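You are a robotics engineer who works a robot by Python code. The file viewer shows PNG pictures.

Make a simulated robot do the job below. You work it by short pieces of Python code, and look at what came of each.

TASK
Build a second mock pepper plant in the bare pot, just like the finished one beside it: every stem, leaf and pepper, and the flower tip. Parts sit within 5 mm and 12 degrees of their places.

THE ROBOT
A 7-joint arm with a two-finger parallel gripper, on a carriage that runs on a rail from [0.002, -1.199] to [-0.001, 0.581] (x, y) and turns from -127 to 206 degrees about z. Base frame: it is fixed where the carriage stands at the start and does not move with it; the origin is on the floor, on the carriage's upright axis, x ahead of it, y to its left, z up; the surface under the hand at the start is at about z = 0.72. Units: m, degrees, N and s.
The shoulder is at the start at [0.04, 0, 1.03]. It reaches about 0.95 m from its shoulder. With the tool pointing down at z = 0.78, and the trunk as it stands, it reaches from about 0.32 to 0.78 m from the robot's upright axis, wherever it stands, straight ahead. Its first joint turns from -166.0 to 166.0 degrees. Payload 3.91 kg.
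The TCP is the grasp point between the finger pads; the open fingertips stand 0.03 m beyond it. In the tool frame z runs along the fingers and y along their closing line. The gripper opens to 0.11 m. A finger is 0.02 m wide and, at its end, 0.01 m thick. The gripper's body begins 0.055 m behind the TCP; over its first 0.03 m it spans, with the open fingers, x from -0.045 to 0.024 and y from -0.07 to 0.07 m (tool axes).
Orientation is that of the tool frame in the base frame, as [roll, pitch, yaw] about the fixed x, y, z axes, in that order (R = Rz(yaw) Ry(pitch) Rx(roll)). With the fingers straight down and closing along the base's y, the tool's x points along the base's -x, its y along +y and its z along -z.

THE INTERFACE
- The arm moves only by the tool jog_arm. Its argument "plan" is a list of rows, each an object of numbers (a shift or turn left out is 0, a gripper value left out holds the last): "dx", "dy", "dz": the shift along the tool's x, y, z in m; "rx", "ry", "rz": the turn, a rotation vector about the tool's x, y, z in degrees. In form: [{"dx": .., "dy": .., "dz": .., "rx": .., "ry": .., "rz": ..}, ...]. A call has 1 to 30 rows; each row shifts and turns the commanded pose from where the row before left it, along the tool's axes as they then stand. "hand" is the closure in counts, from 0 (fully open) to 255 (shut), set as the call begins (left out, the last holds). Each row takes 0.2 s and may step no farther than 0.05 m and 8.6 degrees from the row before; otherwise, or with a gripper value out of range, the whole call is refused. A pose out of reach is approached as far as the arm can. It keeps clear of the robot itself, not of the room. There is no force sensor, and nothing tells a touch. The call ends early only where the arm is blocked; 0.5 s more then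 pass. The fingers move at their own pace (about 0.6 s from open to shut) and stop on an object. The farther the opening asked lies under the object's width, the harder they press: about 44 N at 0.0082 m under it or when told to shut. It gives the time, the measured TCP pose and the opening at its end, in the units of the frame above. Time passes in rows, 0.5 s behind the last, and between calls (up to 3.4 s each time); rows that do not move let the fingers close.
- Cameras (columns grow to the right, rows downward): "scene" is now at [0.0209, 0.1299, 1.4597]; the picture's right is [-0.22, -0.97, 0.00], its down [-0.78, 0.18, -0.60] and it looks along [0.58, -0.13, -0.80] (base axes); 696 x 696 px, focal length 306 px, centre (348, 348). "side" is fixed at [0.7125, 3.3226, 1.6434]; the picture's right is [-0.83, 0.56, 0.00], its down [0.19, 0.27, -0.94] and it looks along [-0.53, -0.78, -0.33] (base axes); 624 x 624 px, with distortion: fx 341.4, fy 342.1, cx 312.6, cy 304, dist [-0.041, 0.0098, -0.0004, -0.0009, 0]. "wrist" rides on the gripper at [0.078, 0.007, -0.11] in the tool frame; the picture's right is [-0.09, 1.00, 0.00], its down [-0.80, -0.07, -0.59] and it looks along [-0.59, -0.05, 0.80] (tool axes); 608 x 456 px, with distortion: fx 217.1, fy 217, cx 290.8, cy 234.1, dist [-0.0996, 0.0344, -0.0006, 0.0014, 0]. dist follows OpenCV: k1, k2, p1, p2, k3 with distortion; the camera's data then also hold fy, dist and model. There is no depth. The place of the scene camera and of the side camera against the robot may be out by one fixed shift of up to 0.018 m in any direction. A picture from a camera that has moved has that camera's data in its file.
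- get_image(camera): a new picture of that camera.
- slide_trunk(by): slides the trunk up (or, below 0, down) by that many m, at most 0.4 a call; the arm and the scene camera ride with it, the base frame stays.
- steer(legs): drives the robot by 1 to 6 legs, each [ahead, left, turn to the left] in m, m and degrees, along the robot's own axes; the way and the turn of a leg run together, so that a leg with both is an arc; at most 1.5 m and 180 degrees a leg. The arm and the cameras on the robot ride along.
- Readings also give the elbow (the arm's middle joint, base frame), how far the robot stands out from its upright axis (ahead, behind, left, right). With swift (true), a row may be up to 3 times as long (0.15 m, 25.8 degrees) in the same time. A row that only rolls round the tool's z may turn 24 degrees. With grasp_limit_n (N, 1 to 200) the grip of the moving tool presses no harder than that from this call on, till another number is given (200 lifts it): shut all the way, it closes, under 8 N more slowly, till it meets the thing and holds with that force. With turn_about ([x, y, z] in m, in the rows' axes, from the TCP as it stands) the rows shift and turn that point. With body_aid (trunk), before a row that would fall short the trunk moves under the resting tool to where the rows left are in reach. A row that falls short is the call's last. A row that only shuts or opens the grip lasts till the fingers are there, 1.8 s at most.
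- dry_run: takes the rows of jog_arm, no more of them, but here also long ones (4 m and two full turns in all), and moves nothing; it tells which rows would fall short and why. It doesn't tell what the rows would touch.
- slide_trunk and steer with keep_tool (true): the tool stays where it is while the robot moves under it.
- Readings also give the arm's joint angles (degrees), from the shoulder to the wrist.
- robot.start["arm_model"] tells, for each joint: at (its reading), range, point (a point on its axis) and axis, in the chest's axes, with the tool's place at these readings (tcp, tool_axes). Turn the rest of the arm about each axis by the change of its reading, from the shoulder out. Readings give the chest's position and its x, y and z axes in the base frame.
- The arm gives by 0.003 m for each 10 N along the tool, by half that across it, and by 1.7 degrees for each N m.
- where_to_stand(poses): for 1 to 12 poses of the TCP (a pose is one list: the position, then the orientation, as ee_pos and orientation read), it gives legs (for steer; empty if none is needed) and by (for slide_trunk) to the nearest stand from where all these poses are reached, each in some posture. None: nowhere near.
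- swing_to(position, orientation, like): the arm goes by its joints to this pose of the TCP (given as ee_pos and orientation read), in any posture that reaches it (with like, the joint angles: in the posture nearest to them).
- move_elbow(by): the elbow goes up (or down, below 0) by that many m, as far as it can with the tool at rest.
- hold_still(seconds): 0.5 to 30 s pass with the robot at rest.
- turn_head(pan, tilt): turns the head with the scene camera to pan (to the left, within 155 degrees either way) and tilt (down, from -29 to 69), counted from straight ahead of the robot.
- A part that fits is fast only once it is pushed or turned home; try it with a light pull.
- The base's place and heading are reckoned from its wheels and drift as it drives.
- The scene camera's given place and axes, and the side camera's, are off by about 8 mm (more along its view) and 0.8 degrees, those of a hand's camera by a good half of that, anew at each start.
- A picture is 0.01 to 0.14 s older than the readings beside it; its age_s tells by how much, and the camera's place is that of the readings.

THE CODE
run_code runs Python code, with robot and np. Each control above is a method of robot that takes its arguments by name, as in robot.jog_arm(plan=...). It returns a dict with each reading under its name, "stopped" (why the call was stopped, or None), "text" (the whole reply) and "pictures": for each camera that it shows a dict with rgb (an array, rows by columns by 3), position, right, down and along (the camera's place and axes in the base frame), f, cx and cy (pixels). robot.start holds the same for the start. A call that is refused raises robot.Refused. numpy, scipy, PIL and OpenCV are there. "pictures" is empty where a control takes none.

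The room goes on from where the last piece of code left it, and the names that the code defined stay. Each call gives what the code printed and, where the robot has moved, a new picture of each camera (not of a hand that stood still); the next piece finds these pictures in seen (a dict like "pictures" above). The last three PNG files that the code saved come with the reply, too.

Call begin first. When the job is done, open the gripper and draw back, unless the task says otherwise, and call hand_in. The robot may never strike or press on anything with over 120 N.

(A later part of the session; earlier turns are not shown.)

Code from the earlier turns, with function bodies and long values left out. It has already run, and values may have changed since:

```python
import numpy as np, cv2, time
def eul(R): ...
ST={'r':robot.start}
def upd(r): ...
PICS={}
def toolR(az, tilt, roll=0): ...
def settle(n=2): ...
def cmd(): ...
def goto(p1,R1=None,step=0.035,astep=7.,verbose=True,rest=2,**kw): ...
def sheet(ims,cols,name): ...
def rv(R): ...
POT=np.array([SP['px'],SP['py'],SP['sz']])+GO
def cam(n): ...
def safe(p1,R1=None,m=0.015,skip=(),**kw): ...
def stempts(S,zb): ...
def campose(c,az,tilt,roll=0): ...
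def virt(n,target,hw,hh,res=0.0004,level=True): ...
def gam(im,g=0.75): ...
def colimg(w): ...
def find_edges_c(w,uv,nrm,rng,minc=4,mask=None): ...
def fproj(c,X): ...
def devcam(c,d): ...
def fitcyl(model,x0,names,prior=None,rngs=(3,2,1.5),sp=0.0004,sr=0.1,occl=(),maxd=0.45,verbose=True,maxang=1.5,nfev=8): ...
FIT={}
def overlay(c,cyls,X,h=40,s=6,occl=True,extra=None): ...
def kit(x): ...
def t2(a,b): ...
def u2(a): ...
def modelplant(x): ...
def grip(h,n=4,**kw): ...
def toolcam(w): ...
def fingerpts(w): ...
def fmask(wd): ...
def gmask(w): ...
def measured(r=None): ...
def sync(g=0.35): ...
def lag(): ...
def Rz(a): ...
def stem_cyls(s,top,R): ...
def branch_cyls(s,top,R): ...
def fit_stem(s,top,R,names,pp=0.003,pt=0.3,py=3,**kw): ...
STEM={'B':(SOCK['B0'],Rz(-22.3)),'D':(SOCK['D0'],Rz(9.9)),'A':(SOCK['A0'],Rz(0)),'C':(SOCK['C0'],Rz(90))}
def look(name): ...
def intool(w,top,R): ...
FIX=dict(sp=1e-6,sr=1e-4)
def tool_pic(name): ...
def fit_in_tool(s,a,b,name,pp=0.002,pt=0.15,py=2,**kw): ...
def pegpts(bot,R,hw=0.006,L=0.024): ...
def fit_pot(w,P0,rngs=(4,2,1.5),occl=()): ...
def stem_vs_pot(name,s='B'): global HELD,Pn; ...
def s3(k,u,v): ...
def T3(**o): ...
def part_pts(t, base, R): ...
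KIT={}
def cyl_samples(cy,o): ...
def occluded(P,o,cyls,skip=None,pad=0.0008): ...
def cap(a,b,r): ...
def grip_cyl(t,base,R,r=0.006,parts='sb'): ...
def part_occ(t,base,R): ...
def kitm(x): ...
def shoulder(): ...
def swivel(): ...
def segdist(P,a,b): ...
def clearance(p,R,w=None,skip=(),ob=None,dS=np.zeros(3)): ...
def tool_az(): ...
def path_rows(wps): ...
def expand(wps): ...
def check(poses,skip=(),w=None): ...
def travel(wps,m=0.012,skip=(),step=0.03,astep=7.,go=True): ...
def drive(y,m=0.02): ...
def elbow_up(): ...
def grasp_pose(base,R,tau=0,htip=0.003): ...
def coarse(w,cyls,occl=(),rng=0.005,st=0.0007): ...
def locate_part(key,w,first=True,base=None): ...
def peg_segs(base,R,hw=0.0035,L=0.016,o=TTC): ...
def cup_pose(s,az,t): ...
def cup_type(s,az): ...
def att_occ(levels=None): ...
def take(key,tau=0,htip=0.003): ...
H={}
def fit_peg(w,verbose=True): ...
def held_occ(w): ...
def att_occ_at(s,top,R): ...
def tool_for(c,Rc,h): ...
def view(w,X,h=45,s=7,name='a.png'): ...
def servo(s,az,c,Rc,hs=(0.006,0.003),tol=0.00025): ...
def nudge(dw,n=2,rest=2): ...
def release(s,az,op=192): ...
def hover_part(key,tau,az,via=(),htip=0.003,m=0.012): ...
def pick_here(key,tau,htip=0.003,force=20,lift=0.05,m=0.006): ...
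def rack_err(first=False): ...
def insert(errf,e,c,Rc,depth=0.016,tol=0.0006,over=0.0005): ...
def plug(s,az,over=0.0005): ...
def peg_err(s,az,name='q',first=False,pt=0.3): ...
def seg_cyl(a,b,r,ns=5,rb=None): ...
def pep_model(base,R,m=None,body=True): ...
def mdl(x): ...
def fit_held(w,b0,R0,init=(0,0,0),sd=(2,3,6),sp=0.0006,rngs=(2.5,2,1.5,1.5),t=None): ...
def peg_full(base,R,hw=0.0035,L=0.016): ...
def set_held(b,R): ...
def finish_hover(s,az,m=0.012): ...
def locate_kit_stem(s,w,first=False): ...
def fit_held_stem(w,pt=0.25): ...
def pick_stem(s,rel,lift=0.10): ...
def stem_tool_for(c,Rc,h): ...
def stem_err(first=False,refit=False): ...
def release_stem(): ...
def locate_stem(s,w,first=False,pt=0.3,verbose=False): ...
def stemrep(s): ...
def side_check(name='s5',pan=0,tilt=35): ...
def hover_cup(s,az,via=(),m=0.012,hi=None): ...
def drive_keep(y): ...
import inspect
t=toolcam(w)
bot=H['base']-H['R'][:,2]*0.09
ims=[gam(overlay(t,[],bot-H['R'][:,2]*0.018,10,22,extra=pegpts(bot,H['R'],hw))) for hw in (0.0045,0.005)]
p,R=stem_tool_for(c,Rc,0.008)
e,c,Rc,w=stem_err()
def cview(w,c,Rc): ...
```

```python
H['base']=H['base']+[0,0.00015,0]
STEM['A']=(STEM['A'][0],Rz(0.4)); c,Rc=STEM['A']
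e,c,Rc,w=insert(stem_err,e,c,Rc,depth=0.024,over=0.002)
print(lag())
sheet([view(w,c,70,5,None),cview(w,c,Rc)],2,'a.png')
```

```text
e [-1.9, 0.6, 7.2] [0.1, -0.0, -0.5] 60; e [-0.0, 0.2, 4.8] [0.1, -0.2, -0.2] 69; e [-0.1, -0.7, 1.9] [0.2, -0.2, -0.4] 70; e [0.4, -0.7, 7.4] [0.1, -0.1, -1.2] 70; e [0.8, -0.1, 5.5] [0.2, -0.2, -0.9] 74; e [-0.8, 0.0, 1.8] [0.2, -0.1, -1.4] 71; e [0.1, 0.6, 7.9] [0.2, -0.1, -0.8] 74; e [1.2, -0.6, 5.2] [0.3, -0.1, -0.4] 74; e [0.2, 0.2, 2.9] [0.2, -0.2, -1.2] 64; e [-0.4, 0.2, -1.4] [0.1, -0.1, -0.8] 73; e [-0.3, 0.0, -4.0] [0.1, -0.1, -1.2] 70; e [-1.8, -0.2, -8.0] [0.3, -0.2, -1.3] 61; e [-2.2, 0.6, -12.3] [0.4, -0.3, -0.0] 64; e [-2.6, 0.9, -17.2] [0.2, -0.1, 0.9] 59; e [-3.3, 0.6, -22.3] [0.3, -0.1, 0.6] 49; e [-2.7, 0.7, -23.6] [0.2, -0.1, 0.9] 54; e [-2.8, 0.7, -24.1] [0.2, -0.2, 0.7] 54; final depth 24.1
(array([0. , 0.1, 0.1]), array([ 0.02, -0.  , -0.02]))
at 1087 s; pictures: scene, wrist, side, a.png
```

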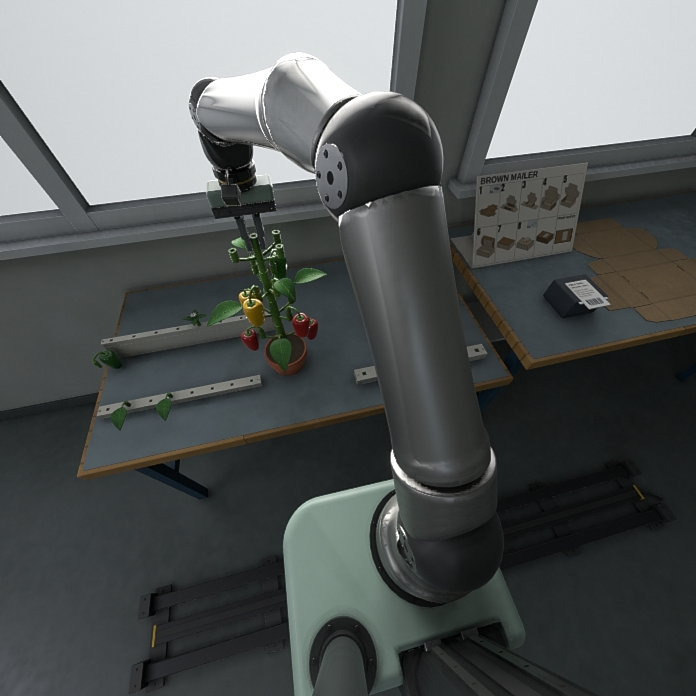

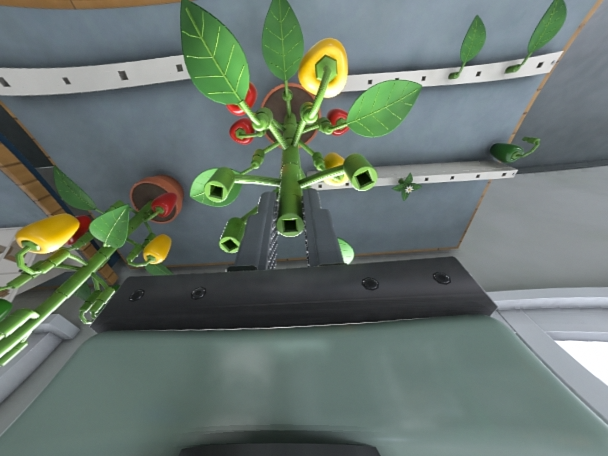

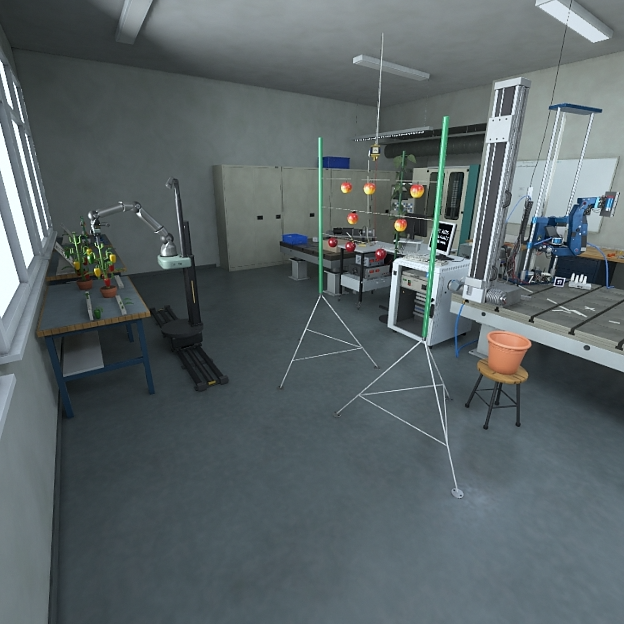

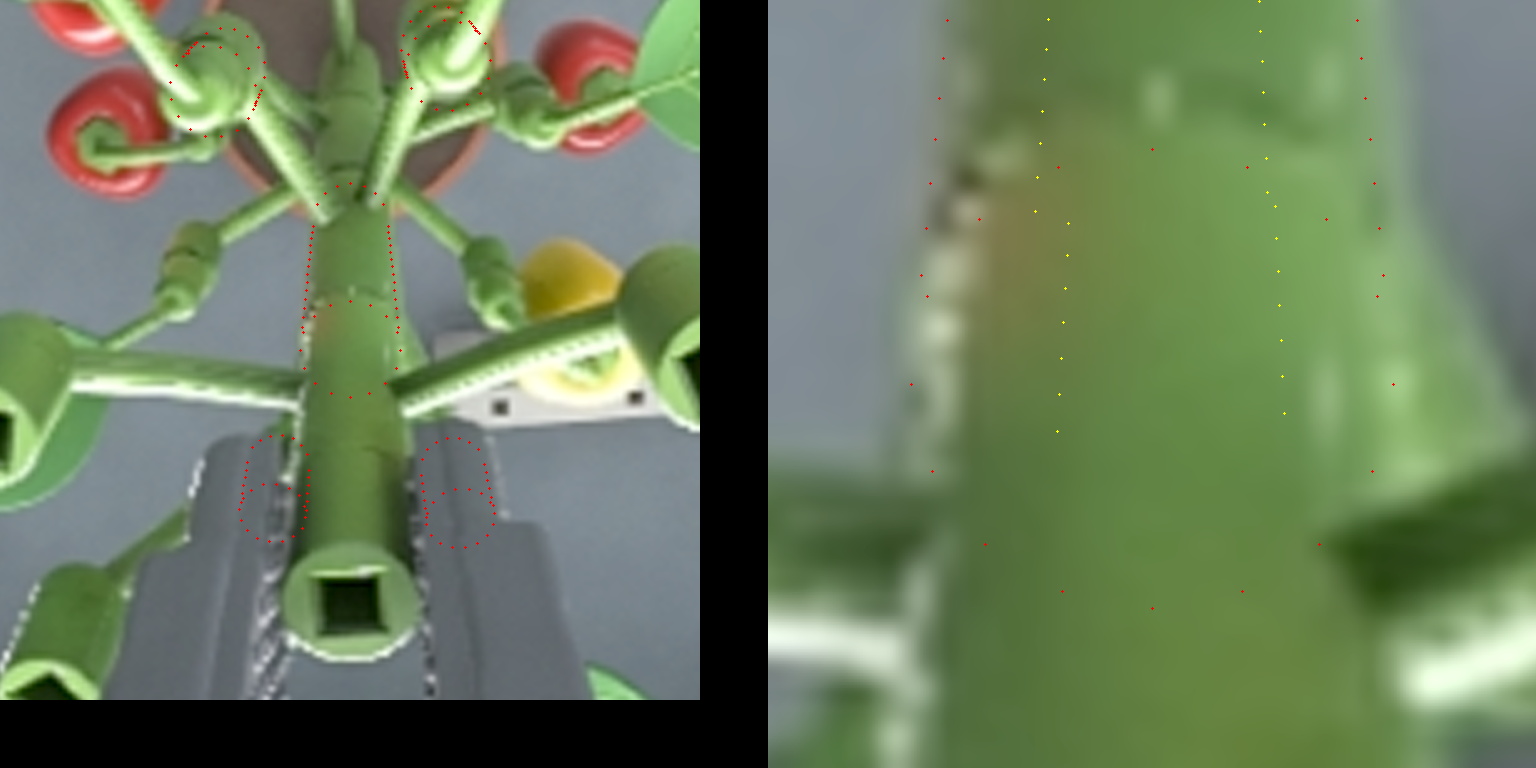

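```python
p,R=w['pose']; print('held top vs nominal',((p+R@H['base']-POT-[0,0,0.39])*1e3).round(2), rv(R@H['R']).round(2))
b,Rb=fit_held_stem(w); print('refit',((p+R@b-POT-[0,0,0.39])*1e3).round(2), rv(R@Rb).round(2))
print((STEM['A'][0]-POT)*1e3)
```

```text
held top vs nominal [ 4.08 -0.97  0.22] [ 0.28 -0.17  0.41]
 held change [-0.08  0.14  0.01] [0.06 0.11 0.03] tip [ -1.05   0.16 116.89]
refit [ 4.16 -0.83  0.2 ] [ 0.22 -0.06  0.38]
[  7.1823  -1.096  300.3228]
at 1087 s; pictures: none, as the robot has not moved
```

```python
def heldtop():
    w=look('q'); p,R=w['pose']; d=p+R@H['base']-POT-[0,0,0.39]; print('top',(d*1e3).round(2),rv(R@H['R']).round(2)); return d,w
nudge([-0.002,0.0006,0.001]); d,w=heldtop()
nudge([-d[0]+0.0003,-d[1],0]); d,w=heldtop()
nudge([-0.5*(d[0]-0.0003),-0.5*d[1],-0.0015-d[2]]); d,w=heldtop()
nudge([0,0,-0.002]); d,w=heldtop()
nudge([0,0,0.0015]); d,w=heldtop()
```

```text
top [ 1.93 -0.06  0.7 ] [ 0.24 -0.18  0.38]
top [ 0.67 -0.16  0.14] [ 0.24 -0.18  0.39]
top [ 0.49 -0.69 -0.74] [ 0.24 -0.21  0.37]
top [ 0.8  -0.14 -0.23] [ 0.16 -0.3   0.38]
top [ 0.82 -0.04  0.16] [ 0.22 -0.26  0.38]
at 1092 s; pictures: scene, wrist, side
```

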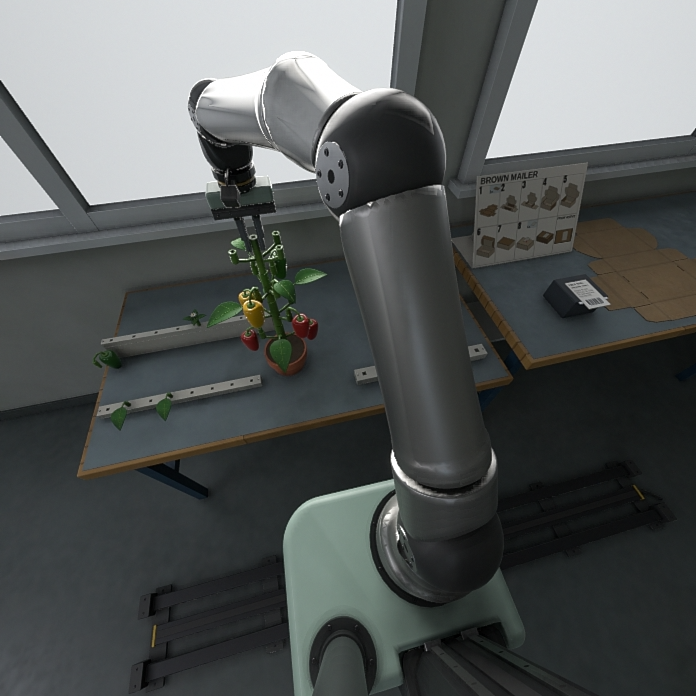

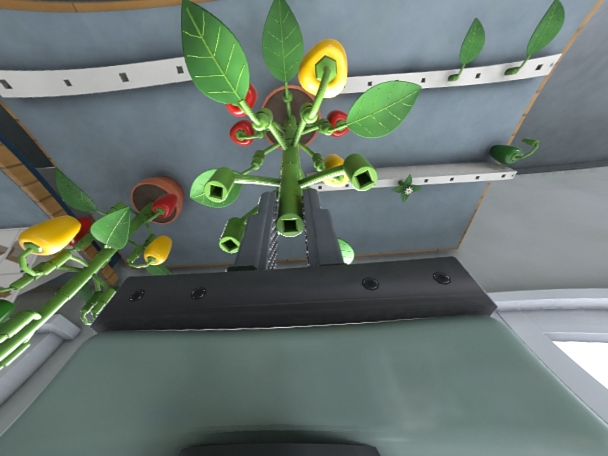

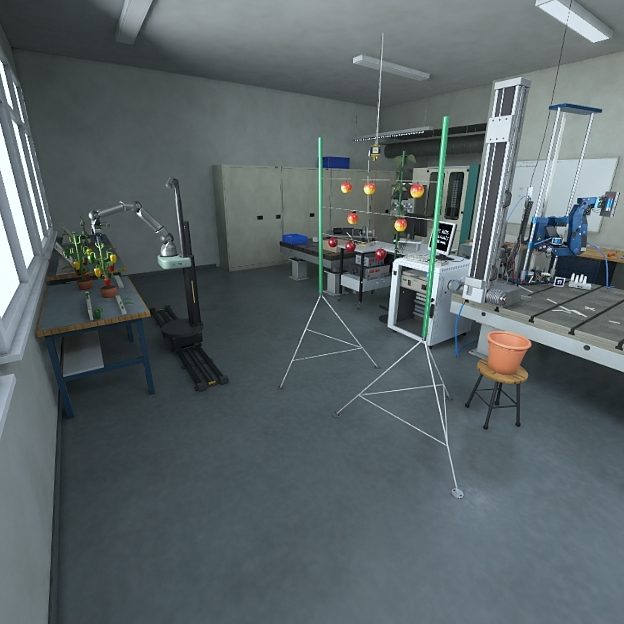

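```python
STEM['A']=(POT+[0.0006,0,0.3001],Rz(0.4))
release_stem()
w=PICS['r2']
sheet([gam(overlay(cam(w),stem_cyls('C',*STEM['C']),STEM['C'][0],100,5))],1,'a.png')
```

```text
open 0.0344
C top vs nominal [ 0.8  0.  -0.2] [-0.1   0.11  0.45]
at 1095 s; pictures: scene, wrist, side, a.png
```

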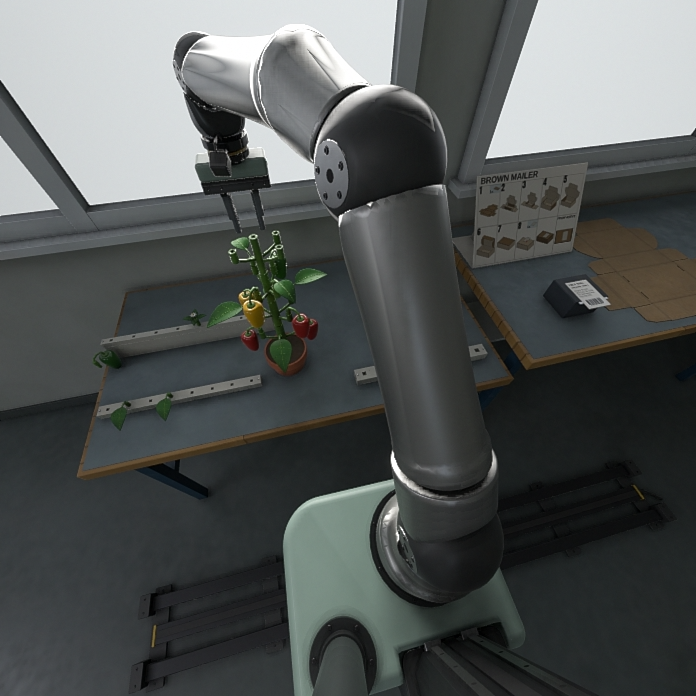

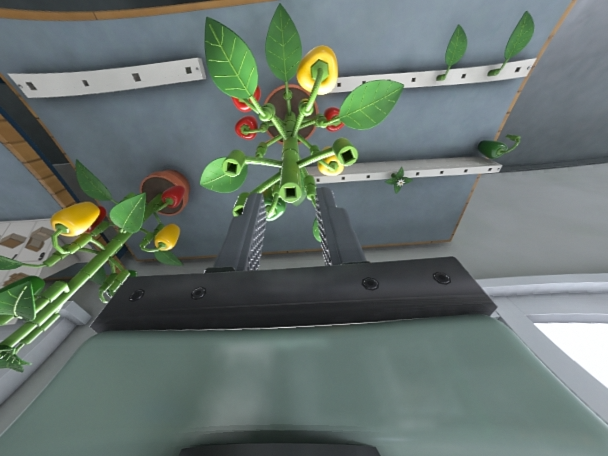

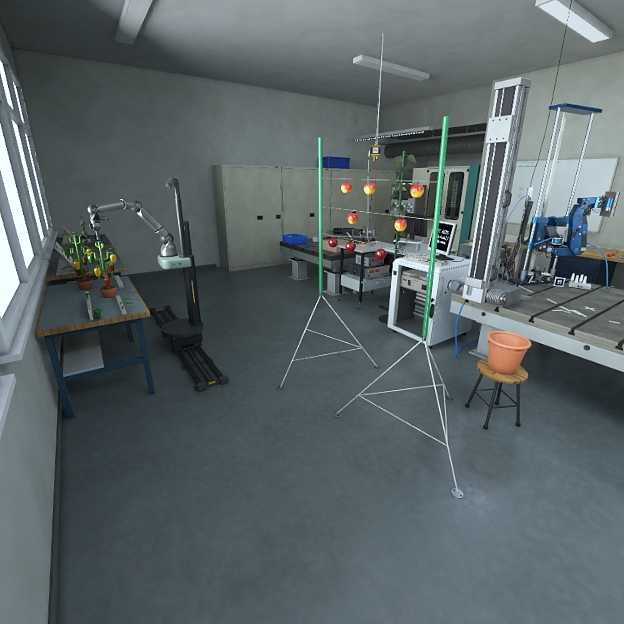

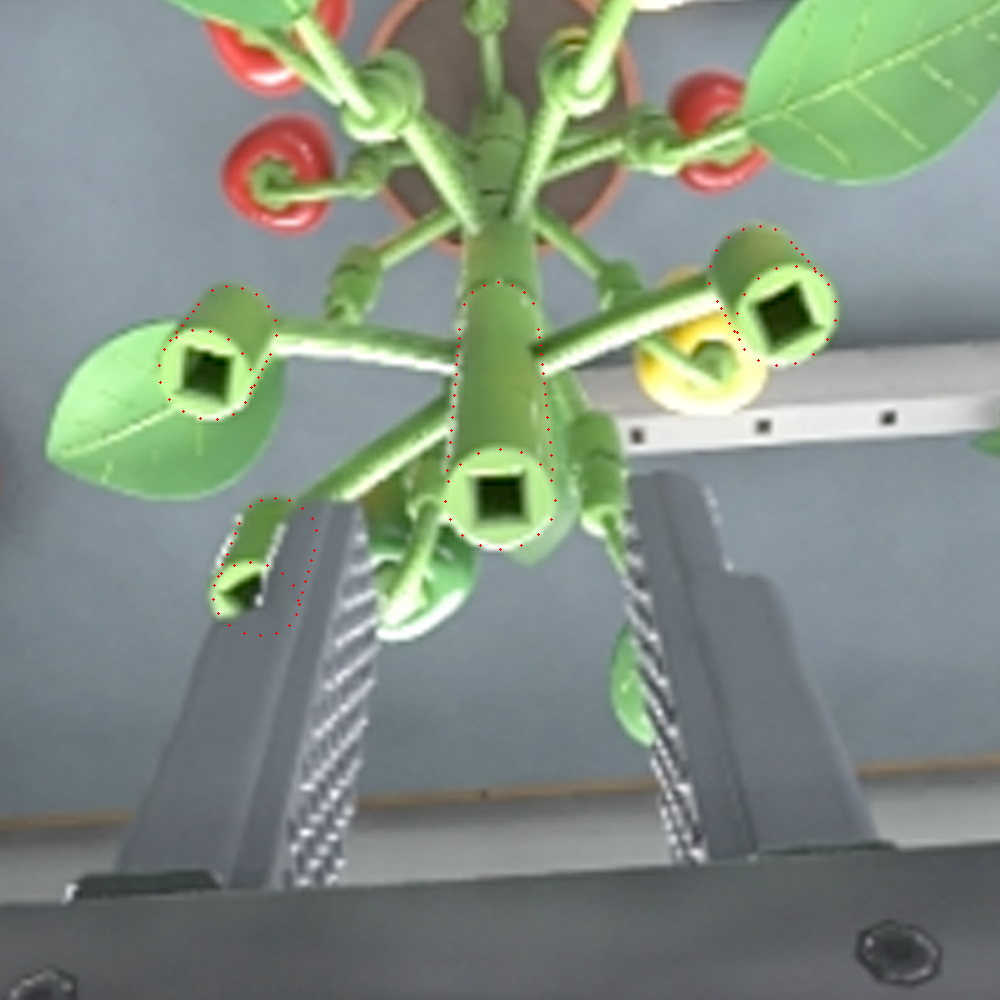

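```python
safe(cmd()[0]+[0,0,0.04],verbose=False)
travel([([0.55,0.12,1.29],10,0)])
drive(0.25)
print(cmd()[0],ST['r']['joint angles'])
grip(196,3)
hover_part('leaf4',0,180.2,via=[([0.52,0.42,1.20],100,0),([0.548,0.411,1.0],180.2,0)])
ims=pick_here('leaf4',0)
sheet(ims,2,'a.png')
```

```text
clear (0.0618, 'stemC', 'fing-') q [-11.7, 28.6, 24.8, 63.5, -11.5, 90.5, 22.8] pos [0.5524, 0.1195, 1.2912]
base [0.0004, 0.2487, -0.9] (0.0856, 'stemC', 'fing-')
[0.5511 0.4922 1.2911] [-11.7, 28.6, 24.8, 63.5, -11.4, 90.5, 22.8]
clear (0.0481, 'lrack', 'fing+') q [6.6, 61.7, 34.8, 97.6, -53.6, 38.8, -123.3] pos [0.5483, 0.4097, 0.8211]
 part leaf4 shift [-0.12 -0.64 -0.63] own [ 0.57  0.   -0.  ] n 23
 descent clearance (0.0245, 'table', 'fing+')
 part leaf4 shift [-0.28 -1.37 -0.45] own [ 0.51 -0.07 -0.  ] n 22
 to go [-0.28 -1.49 -1.62]
 part leaf4 shift [-0.32 -0.77 -0.65] own [ 0.46 -0.02 -0.  ] n 23
 to go [-0.44  0.23 -0.16]
 width 0.0109
 peg [0.18 0.04] [6, 6, 6]
 held [-0.18  0.04 33.15] width 0.0109
at 1121 s; pictures: scene, wrist, side, a.png
```

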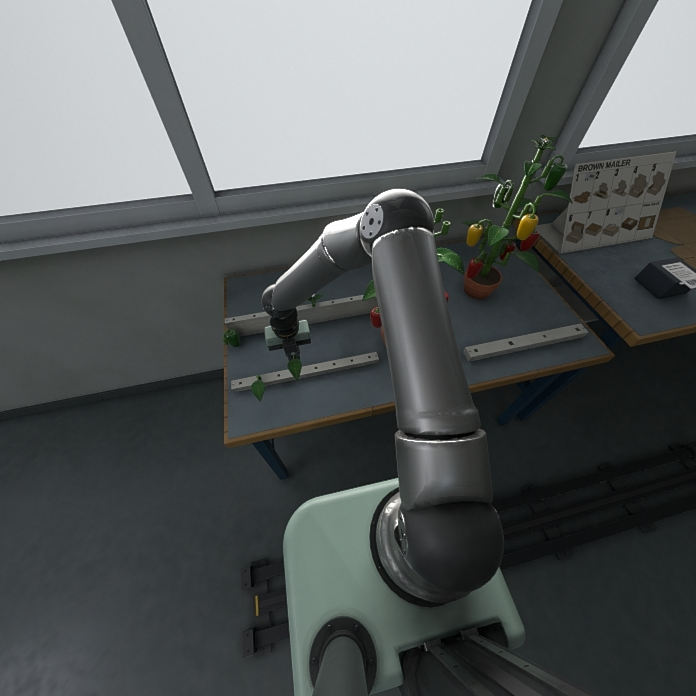

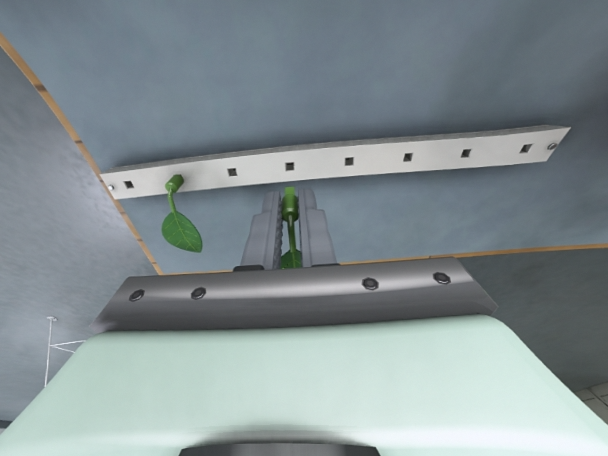

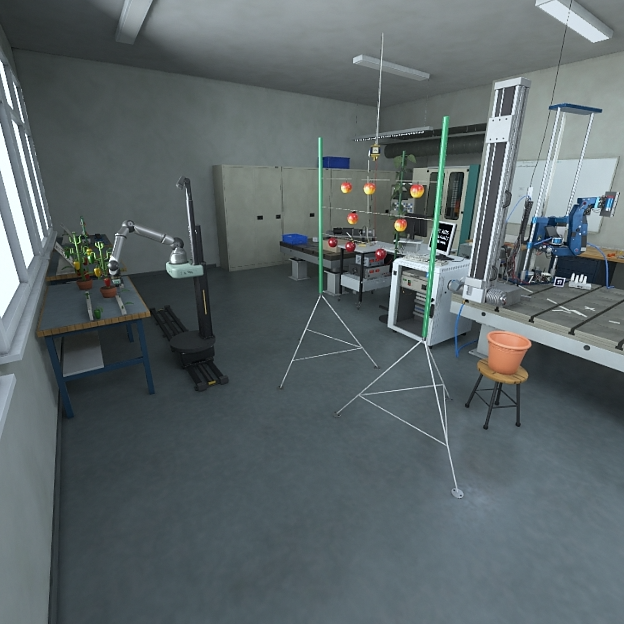

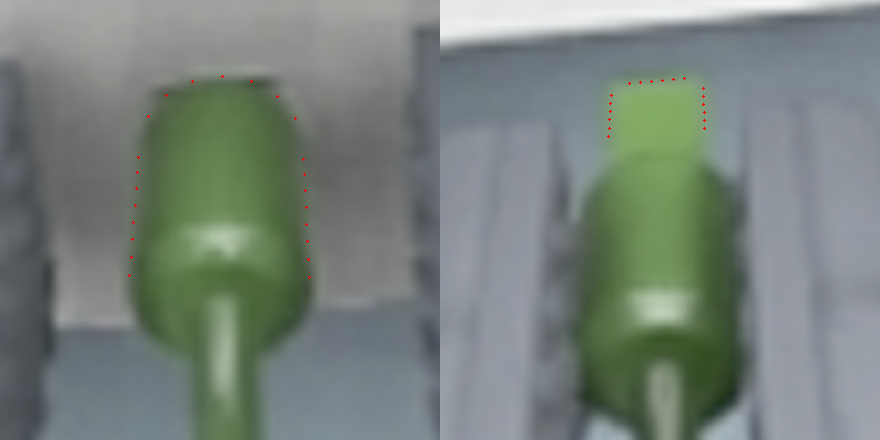

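```python
im=hover_cup('C',115,via=[([0.53,0.41,1.05],170,0),([0.53,0.36,1.27],115,0)],hi=1.27)
e,c,Rc,w=peg_err('C',115,first=True)
sheet([im,view(w,c,60,5,None)],2,'a.png')
```

```text
clear (0.0492, 'stemC', 'held') q [37.7, 30.0, 39.5, 68.6, -18.5, 87.6, -117.3] pos [0.5827, 0.1068, 1.27]
 peg [-0.04 -0.48] [6, 6, 6]
 e [-0.1, -0.7, 22.0] [-0.3, 0.0, -0.0];
at 1131 s; pictures: scene, wrist, side, a.png
```

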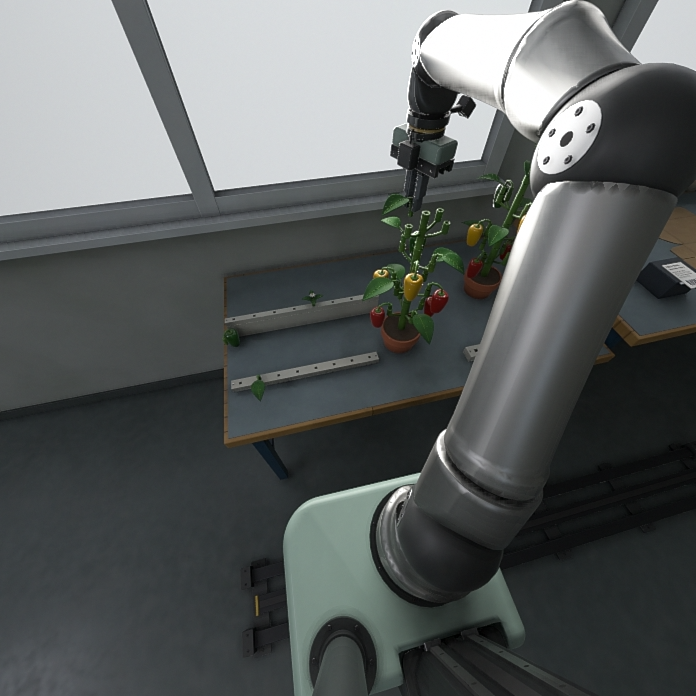

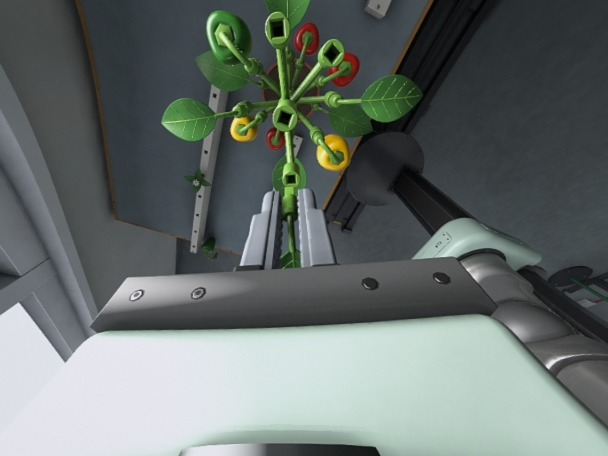

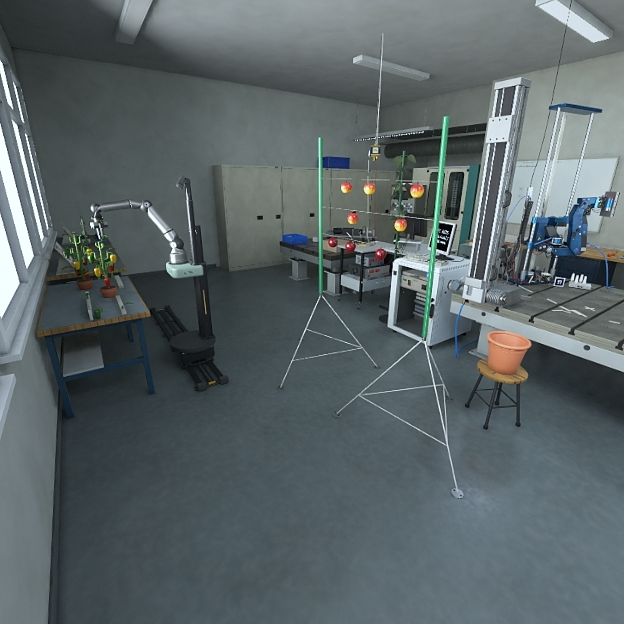

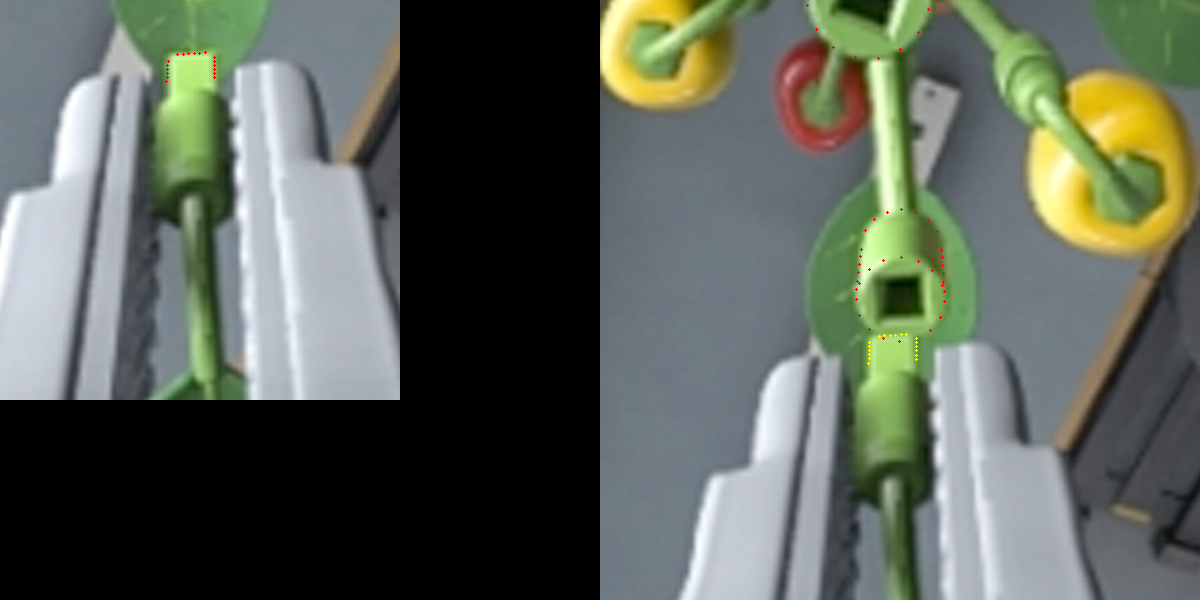

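```python
ims=plug('C',115); sheet(ims,2,'a.png')
```

```text
e [-0.1, -0.6, 22.0] [-0.3, 0.0, -0.0]; e [-0.5, 1.3, 7.4] [0.3, 0.4, -0.0]; e [0.2, -0.9, 5.4] [0.3, 0.3, -0.1]; e [-0.7, -0.3, 1.4] [0.3, 0.4, -0.1]; e [0.1, 0.8, 8.1] [0.4, 0.4, -0.0]; e [-0.7, -0.2, 5.9] [0.3, 0.4, -0.1]; e [0.0, 0.5, 2.2] [0.3, 0.5, -0.1]; e [0.1, 0.5, -1.2] [0.4, 0.4, -0.1]; e [0.4, 0.4, -4.0] [0.2, 0.4, 0.5]; e [0.4, 0.1, -8.8] [0.3, 0.4, 0.5]; e [0.2, -0.1, -13.2] [0.3, 0.2, -0.0]; e [0.2, -0.1, -15.9] [0.3, -0.0, -0.1]; e [0.3, -0.1, -16.8] [0.3, -0.6, -0.4]; final depth 16.8
open 0.0269
stem now [0.3 0.3 0.2] [-0.1  -0.33  0.83]
at 1146 s; pictures: scene, wrist, side, a.png
```

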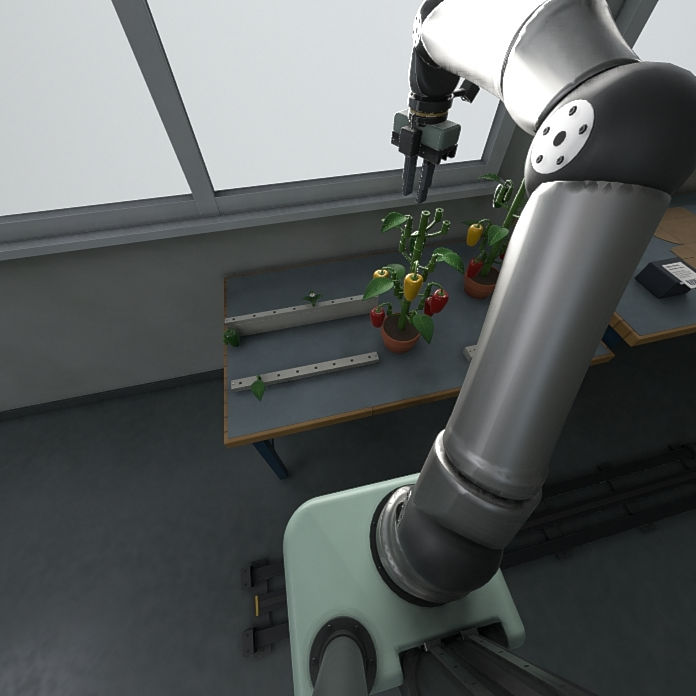

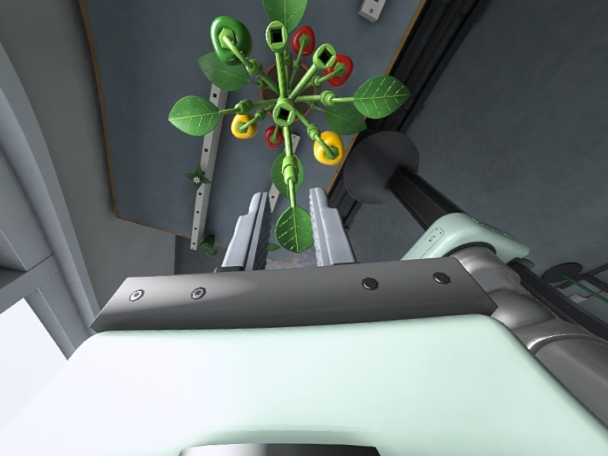

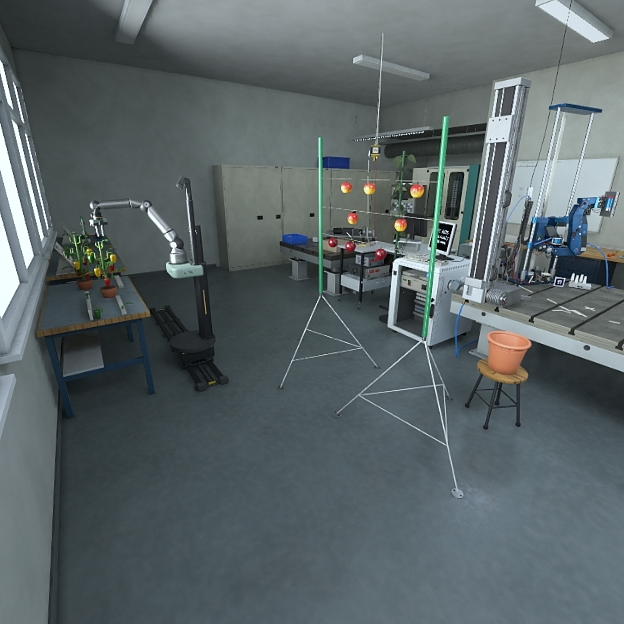

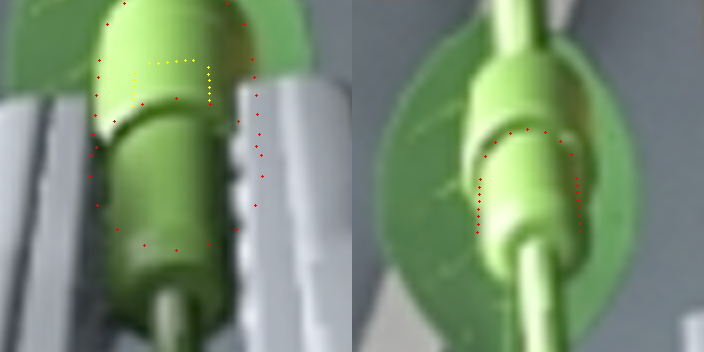

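```python
safe(cmd()[0]+[0,0,0.02],verbose=False)
travel([([0.53,0.36,1.27],115,0)])
elbow_up()
grip(196,3)
hover_part('leaf6',0,180.2,via=[([0.548,0.52,1.0],180.2,0)])
ims=pick_here('leaf6',0)
sheet(ims,2,'a.png')
```

```text
clear (0.0421, 'C115', 'fing-') q [20.0, 20.4, 45.5, 83.4, -14.6, 82.2, -90.8] pos [0.5299, 0.3593, 1.2699]
swivel -12 [11.3, 18.1, 32.8, 83.4, -9.8, 81.3, -94.7]
clear (0.048, 'lrack', 'fing+') q [-10.2, 63.7, 29.3, 86.6, -41.9, 41.0, -122.8] pos [0.5488, 0.5282, 0.8217]
 part leaf6 shift [-0.18 -0.36 -0.08] own [ 0. -0. -0.] n 23
 descent clearance (0.0249, 'table', 'fing+')
 part leaf6 shift [ 0.56 -0.78 -0.31] own [ 0.01 -0.   -0.  ] n 22
 to go [-1.47 -0.78 -2.43]
 part leaf6 shift [ 0.57 -1.25 -0.53] own [ 0. -0. -0.] n 23
 to go [-0.01 -0.03 -0.78]
 part leaf6 shift [ 0.12 -1.37 -0.7 ] own [-0.01  0.   -0.  ] n 23
 to go [-0.23 -0.05 -0.04]
 width 0.0109
 peg [-0.13  0.13] [6, 6, 6]
 held [ 0.13  0.13 33.04] width 0.0109
at 1167 s; pictures: scene, wrist, side, a.png
```

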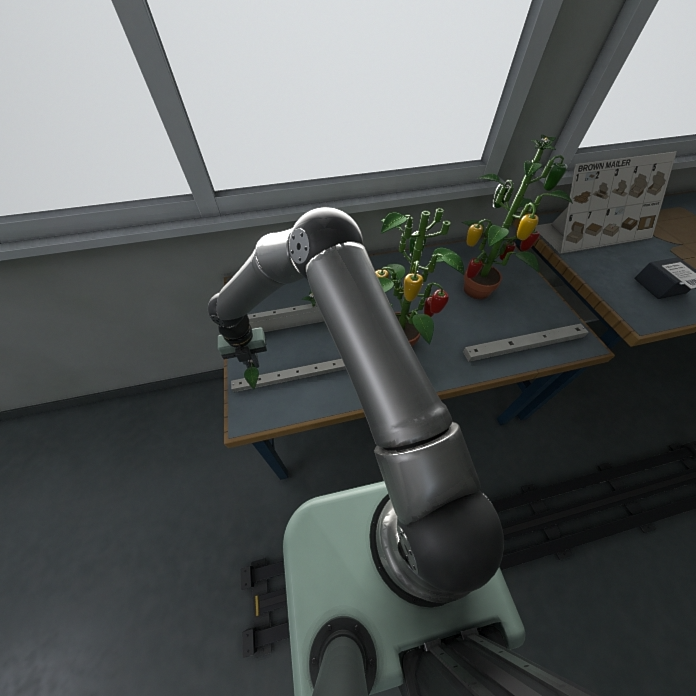

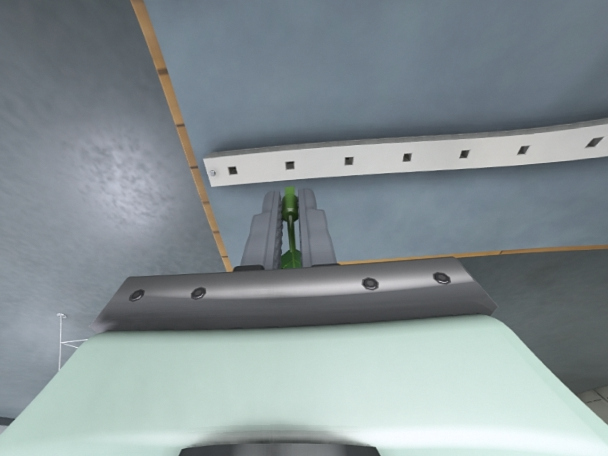

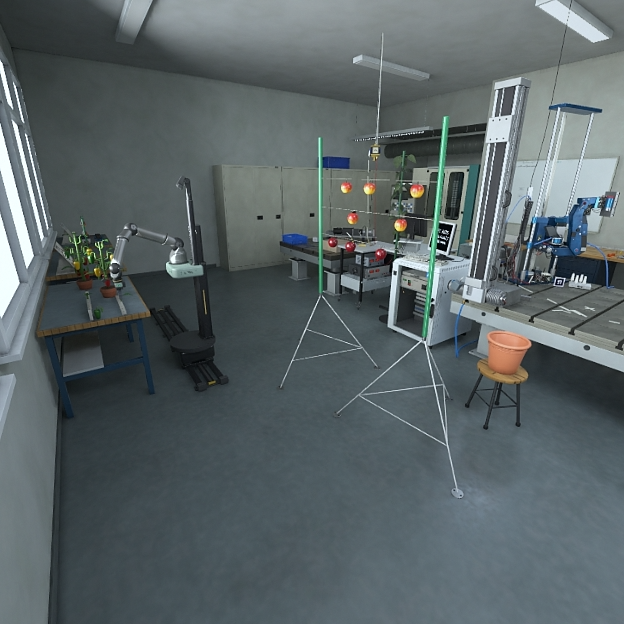

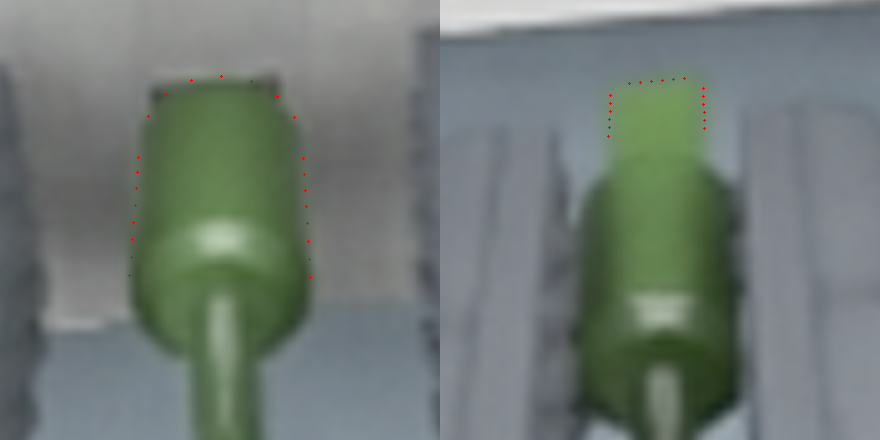

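```python
travel([([0.53,0.48,1.05],150,0),([0.50,0.33,1.29],20,0),([0.50,0.22,1.29],-65,0)],step=0.02,astep=5)
drive_keep(0.05)
im=hover_cup('C',-65,via=[([0.60,0.03,1.29],-65,0)],hi=1.27)
e,c,Rc,w=peg_err('C',-65,first=True)
sheet([im,view(w,c,60,5,None)],2,'a.png')
```

```text
clear (0.0647, 'C115', 'held') q [2.6, 9.3, 0.2, 88.9, 0.0, 81.8, 61.6] pos [0.4996, 0.2221, 1.2906]
base [-0.0023, 0.0494, -0.9] None (0.0646, 'C115', 'held')
clear (0.031, 'C115', 'held') q [3.1, 30.2, 1.5, 61.7, -0.7, 88.1, 62.2] pos [0.6239, 0.014, 1.2698]
 peg [-0.01 -0.25] [6, 6, 6]
 e [-0.7, 0.4, 21.8] [0.1, 0.1, -0.2];
at 1192 s; pictures: scene, wrist, side, a.png
```

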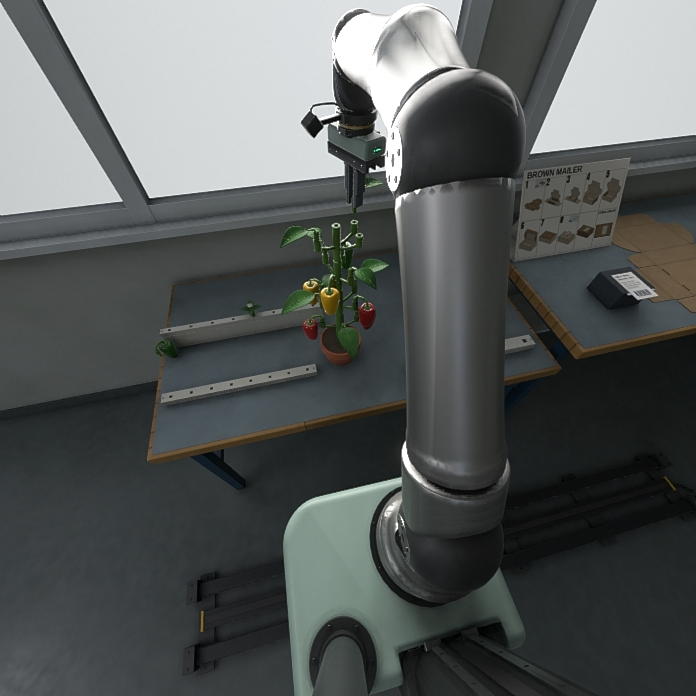

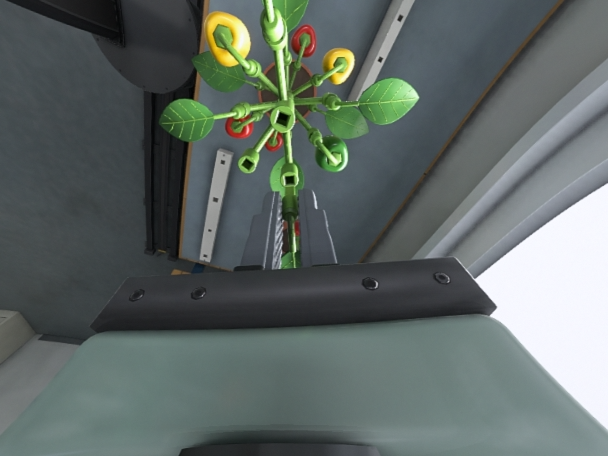

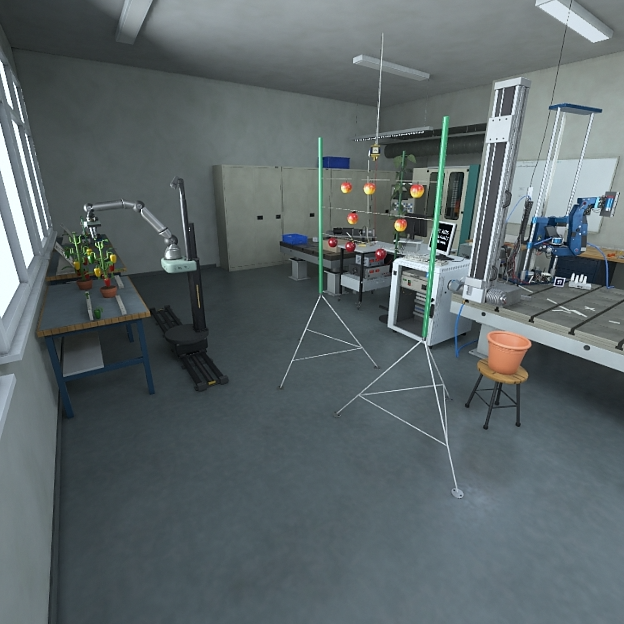

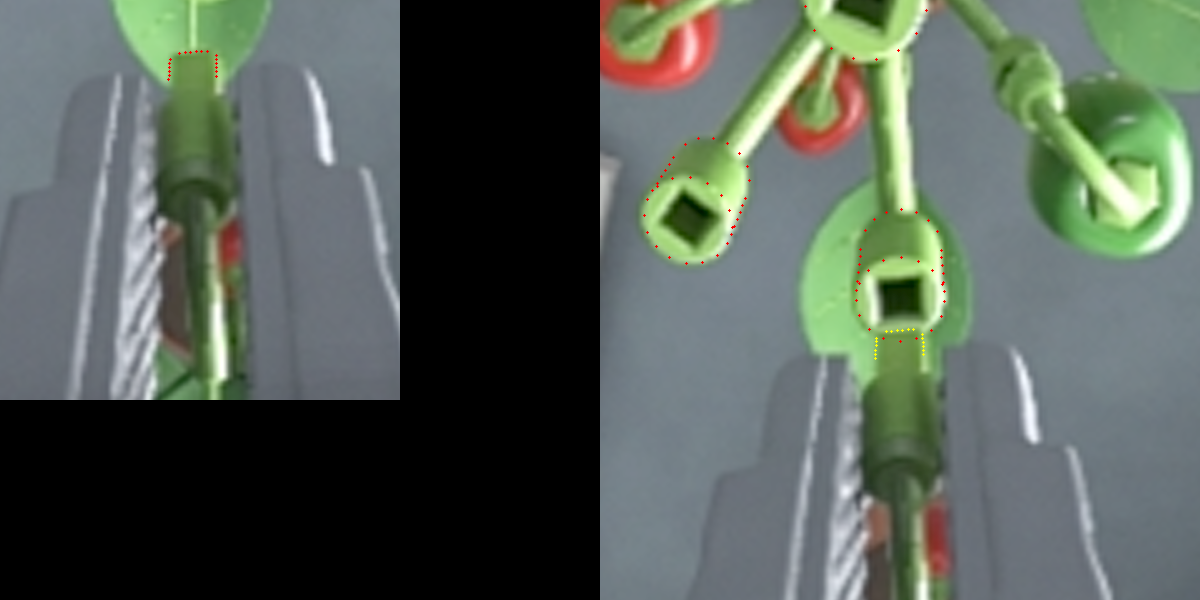

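```python
ims=plug('C',-65); sheet(ims,2,'a.png')
```

```text
e [-0.8, 0.4, 21.9] [0.1, 0.0, -0.2]; e [-0.1, -0.1, 8.1] [0.0, 0.2, -0.2]; e [0.3, -0.1, 4.9] [0.1, 0.2, -0.2]; e [-0.5, 0.6, 2.3] [0.2, 0.1, -0.3]; e [-0.8, 0.5, 7.6] [0.1, 0.1, -0.1]; e [0.3, -0.0, 4.8] [0.1, 0.1, -0.2]; e [-0.5, -0.7, 2.1] [0.2, 0.0, -0.2]; e [0.2, -0.1, 7.3] [0.2, 0.1, -0.2]; e [0.3, -0.0, 6.1] [0.3, -0.0, -0.3]; e [-0.5, -0.4, 1.7] [0.1, 0.1, -0.1]; e [-0.2, -0.1, -0.9] [0.1, 0.1, -0.2]; e [0.3, -0.4, -3.3] [0.2, 0.1, -1.3]; e [0.4, -0.4, -8.1] [0.3, -0.0, -0.9]; e [0.0, -0.2, -12.3] [0.6, -0.4, 0.2]; e [-0.1, -0.1, -13.0] [0.6, -0.5, 0.2]; e [-0.1, -0.2, -15.4] [0.6, -0.6, 0.2]; final depth 15.4
open 0.0265
stem now [ 1.5 -0.6  0.4] [ 0.52 -0.12  0.64]
at 1209 s; pictures: scene, wrist, side, a.png
```

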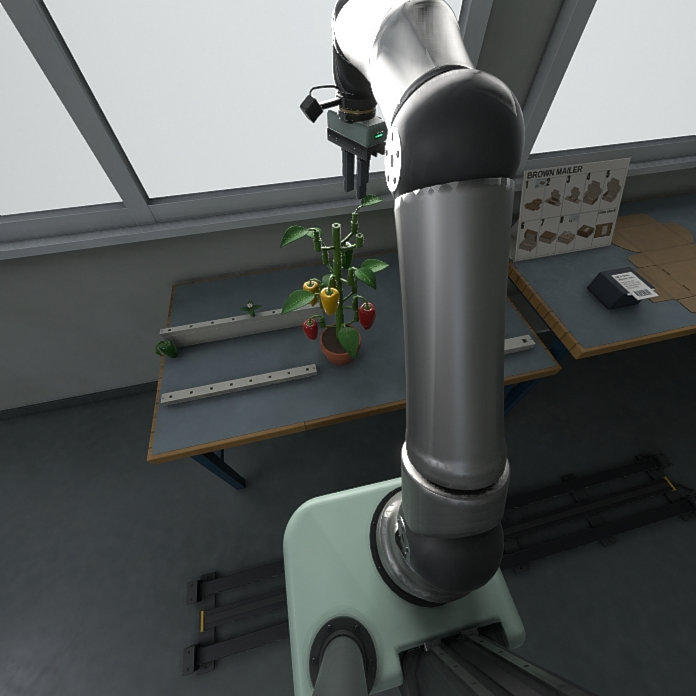

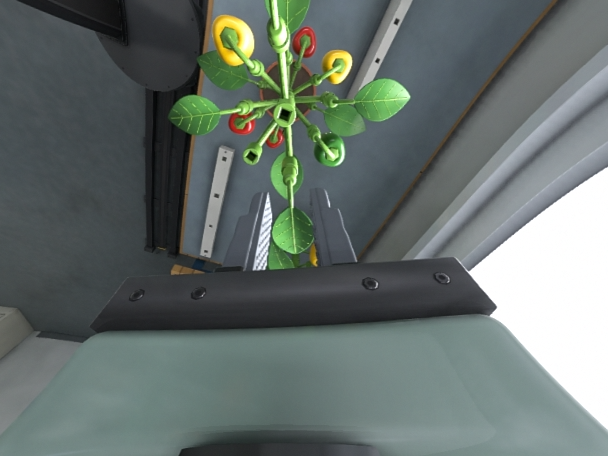

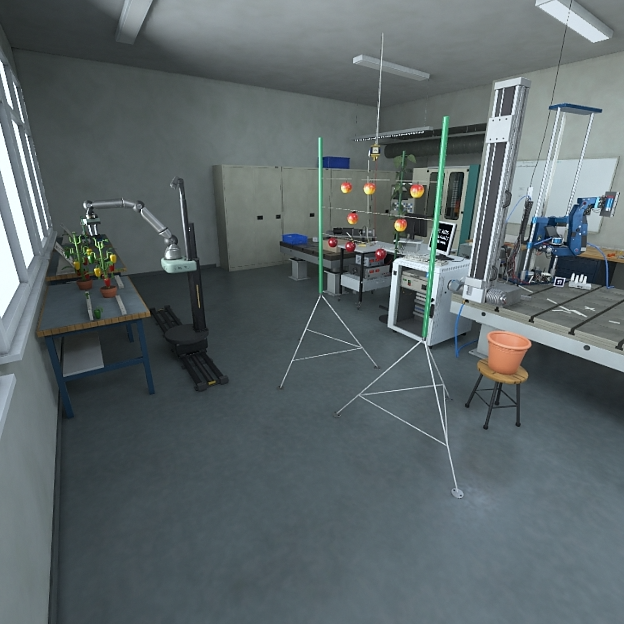

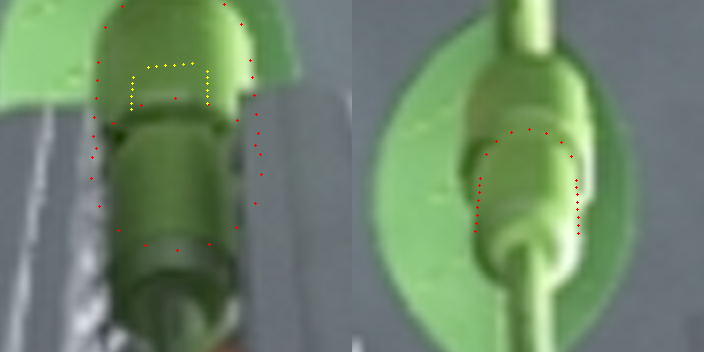

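```python
safe(cmd()[0]+[0,0,0.03],verbose=False)
travel([([0.50,0.10,1.30],-20,0)])
drive(0.45)
travel([([0.58,0.58,1.05],-18,0)])
upd(robot.slide_trunk(-0.18,keep_tool=True)); settle(); sync(1.0)
grip(120,3)
X7=KIT['pep7']['base']+KIT['pep7']['R']@[0.018,0,0]
names=[]
for i,(az,ti) in enumerate([(-18,0),(50,5),(-85,5)]):
    R=toolR(az,ti); p=X7+[0,0,0.085]-0.012*u2(az)
    travel([(p,az,ti)]); look(f'g{i}'); names.append(f'g{i}')
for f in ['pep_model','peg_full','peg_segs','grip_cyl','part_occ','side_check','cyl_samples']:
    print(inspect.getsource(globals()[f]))
d=KIT['pep7']
sheet([gam(overlay(cam(n),peg_full(d['base'],d['R'])+pep_model(d['base'],d['R']),X7,58,5)) for n in names],3,'a.png')
```

```text
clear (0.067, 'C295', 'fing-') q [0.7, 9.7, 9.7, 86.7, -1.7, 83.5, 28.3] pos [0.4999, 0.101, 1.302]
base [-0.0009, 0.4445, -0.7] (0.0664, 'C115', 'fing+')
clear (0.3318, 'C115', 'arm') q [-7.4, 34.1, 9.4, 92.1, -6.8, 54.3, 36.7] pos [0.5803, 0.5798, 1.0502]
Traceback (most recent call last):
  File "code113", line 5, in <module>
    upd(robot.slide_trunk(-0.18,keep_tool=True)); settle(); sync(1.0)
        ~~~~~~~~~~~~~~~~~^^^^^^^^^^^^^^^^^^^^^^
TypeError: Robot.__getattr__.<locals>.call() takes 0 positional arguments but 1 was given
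at 1218 s; pictures: scene, wrist, side
```

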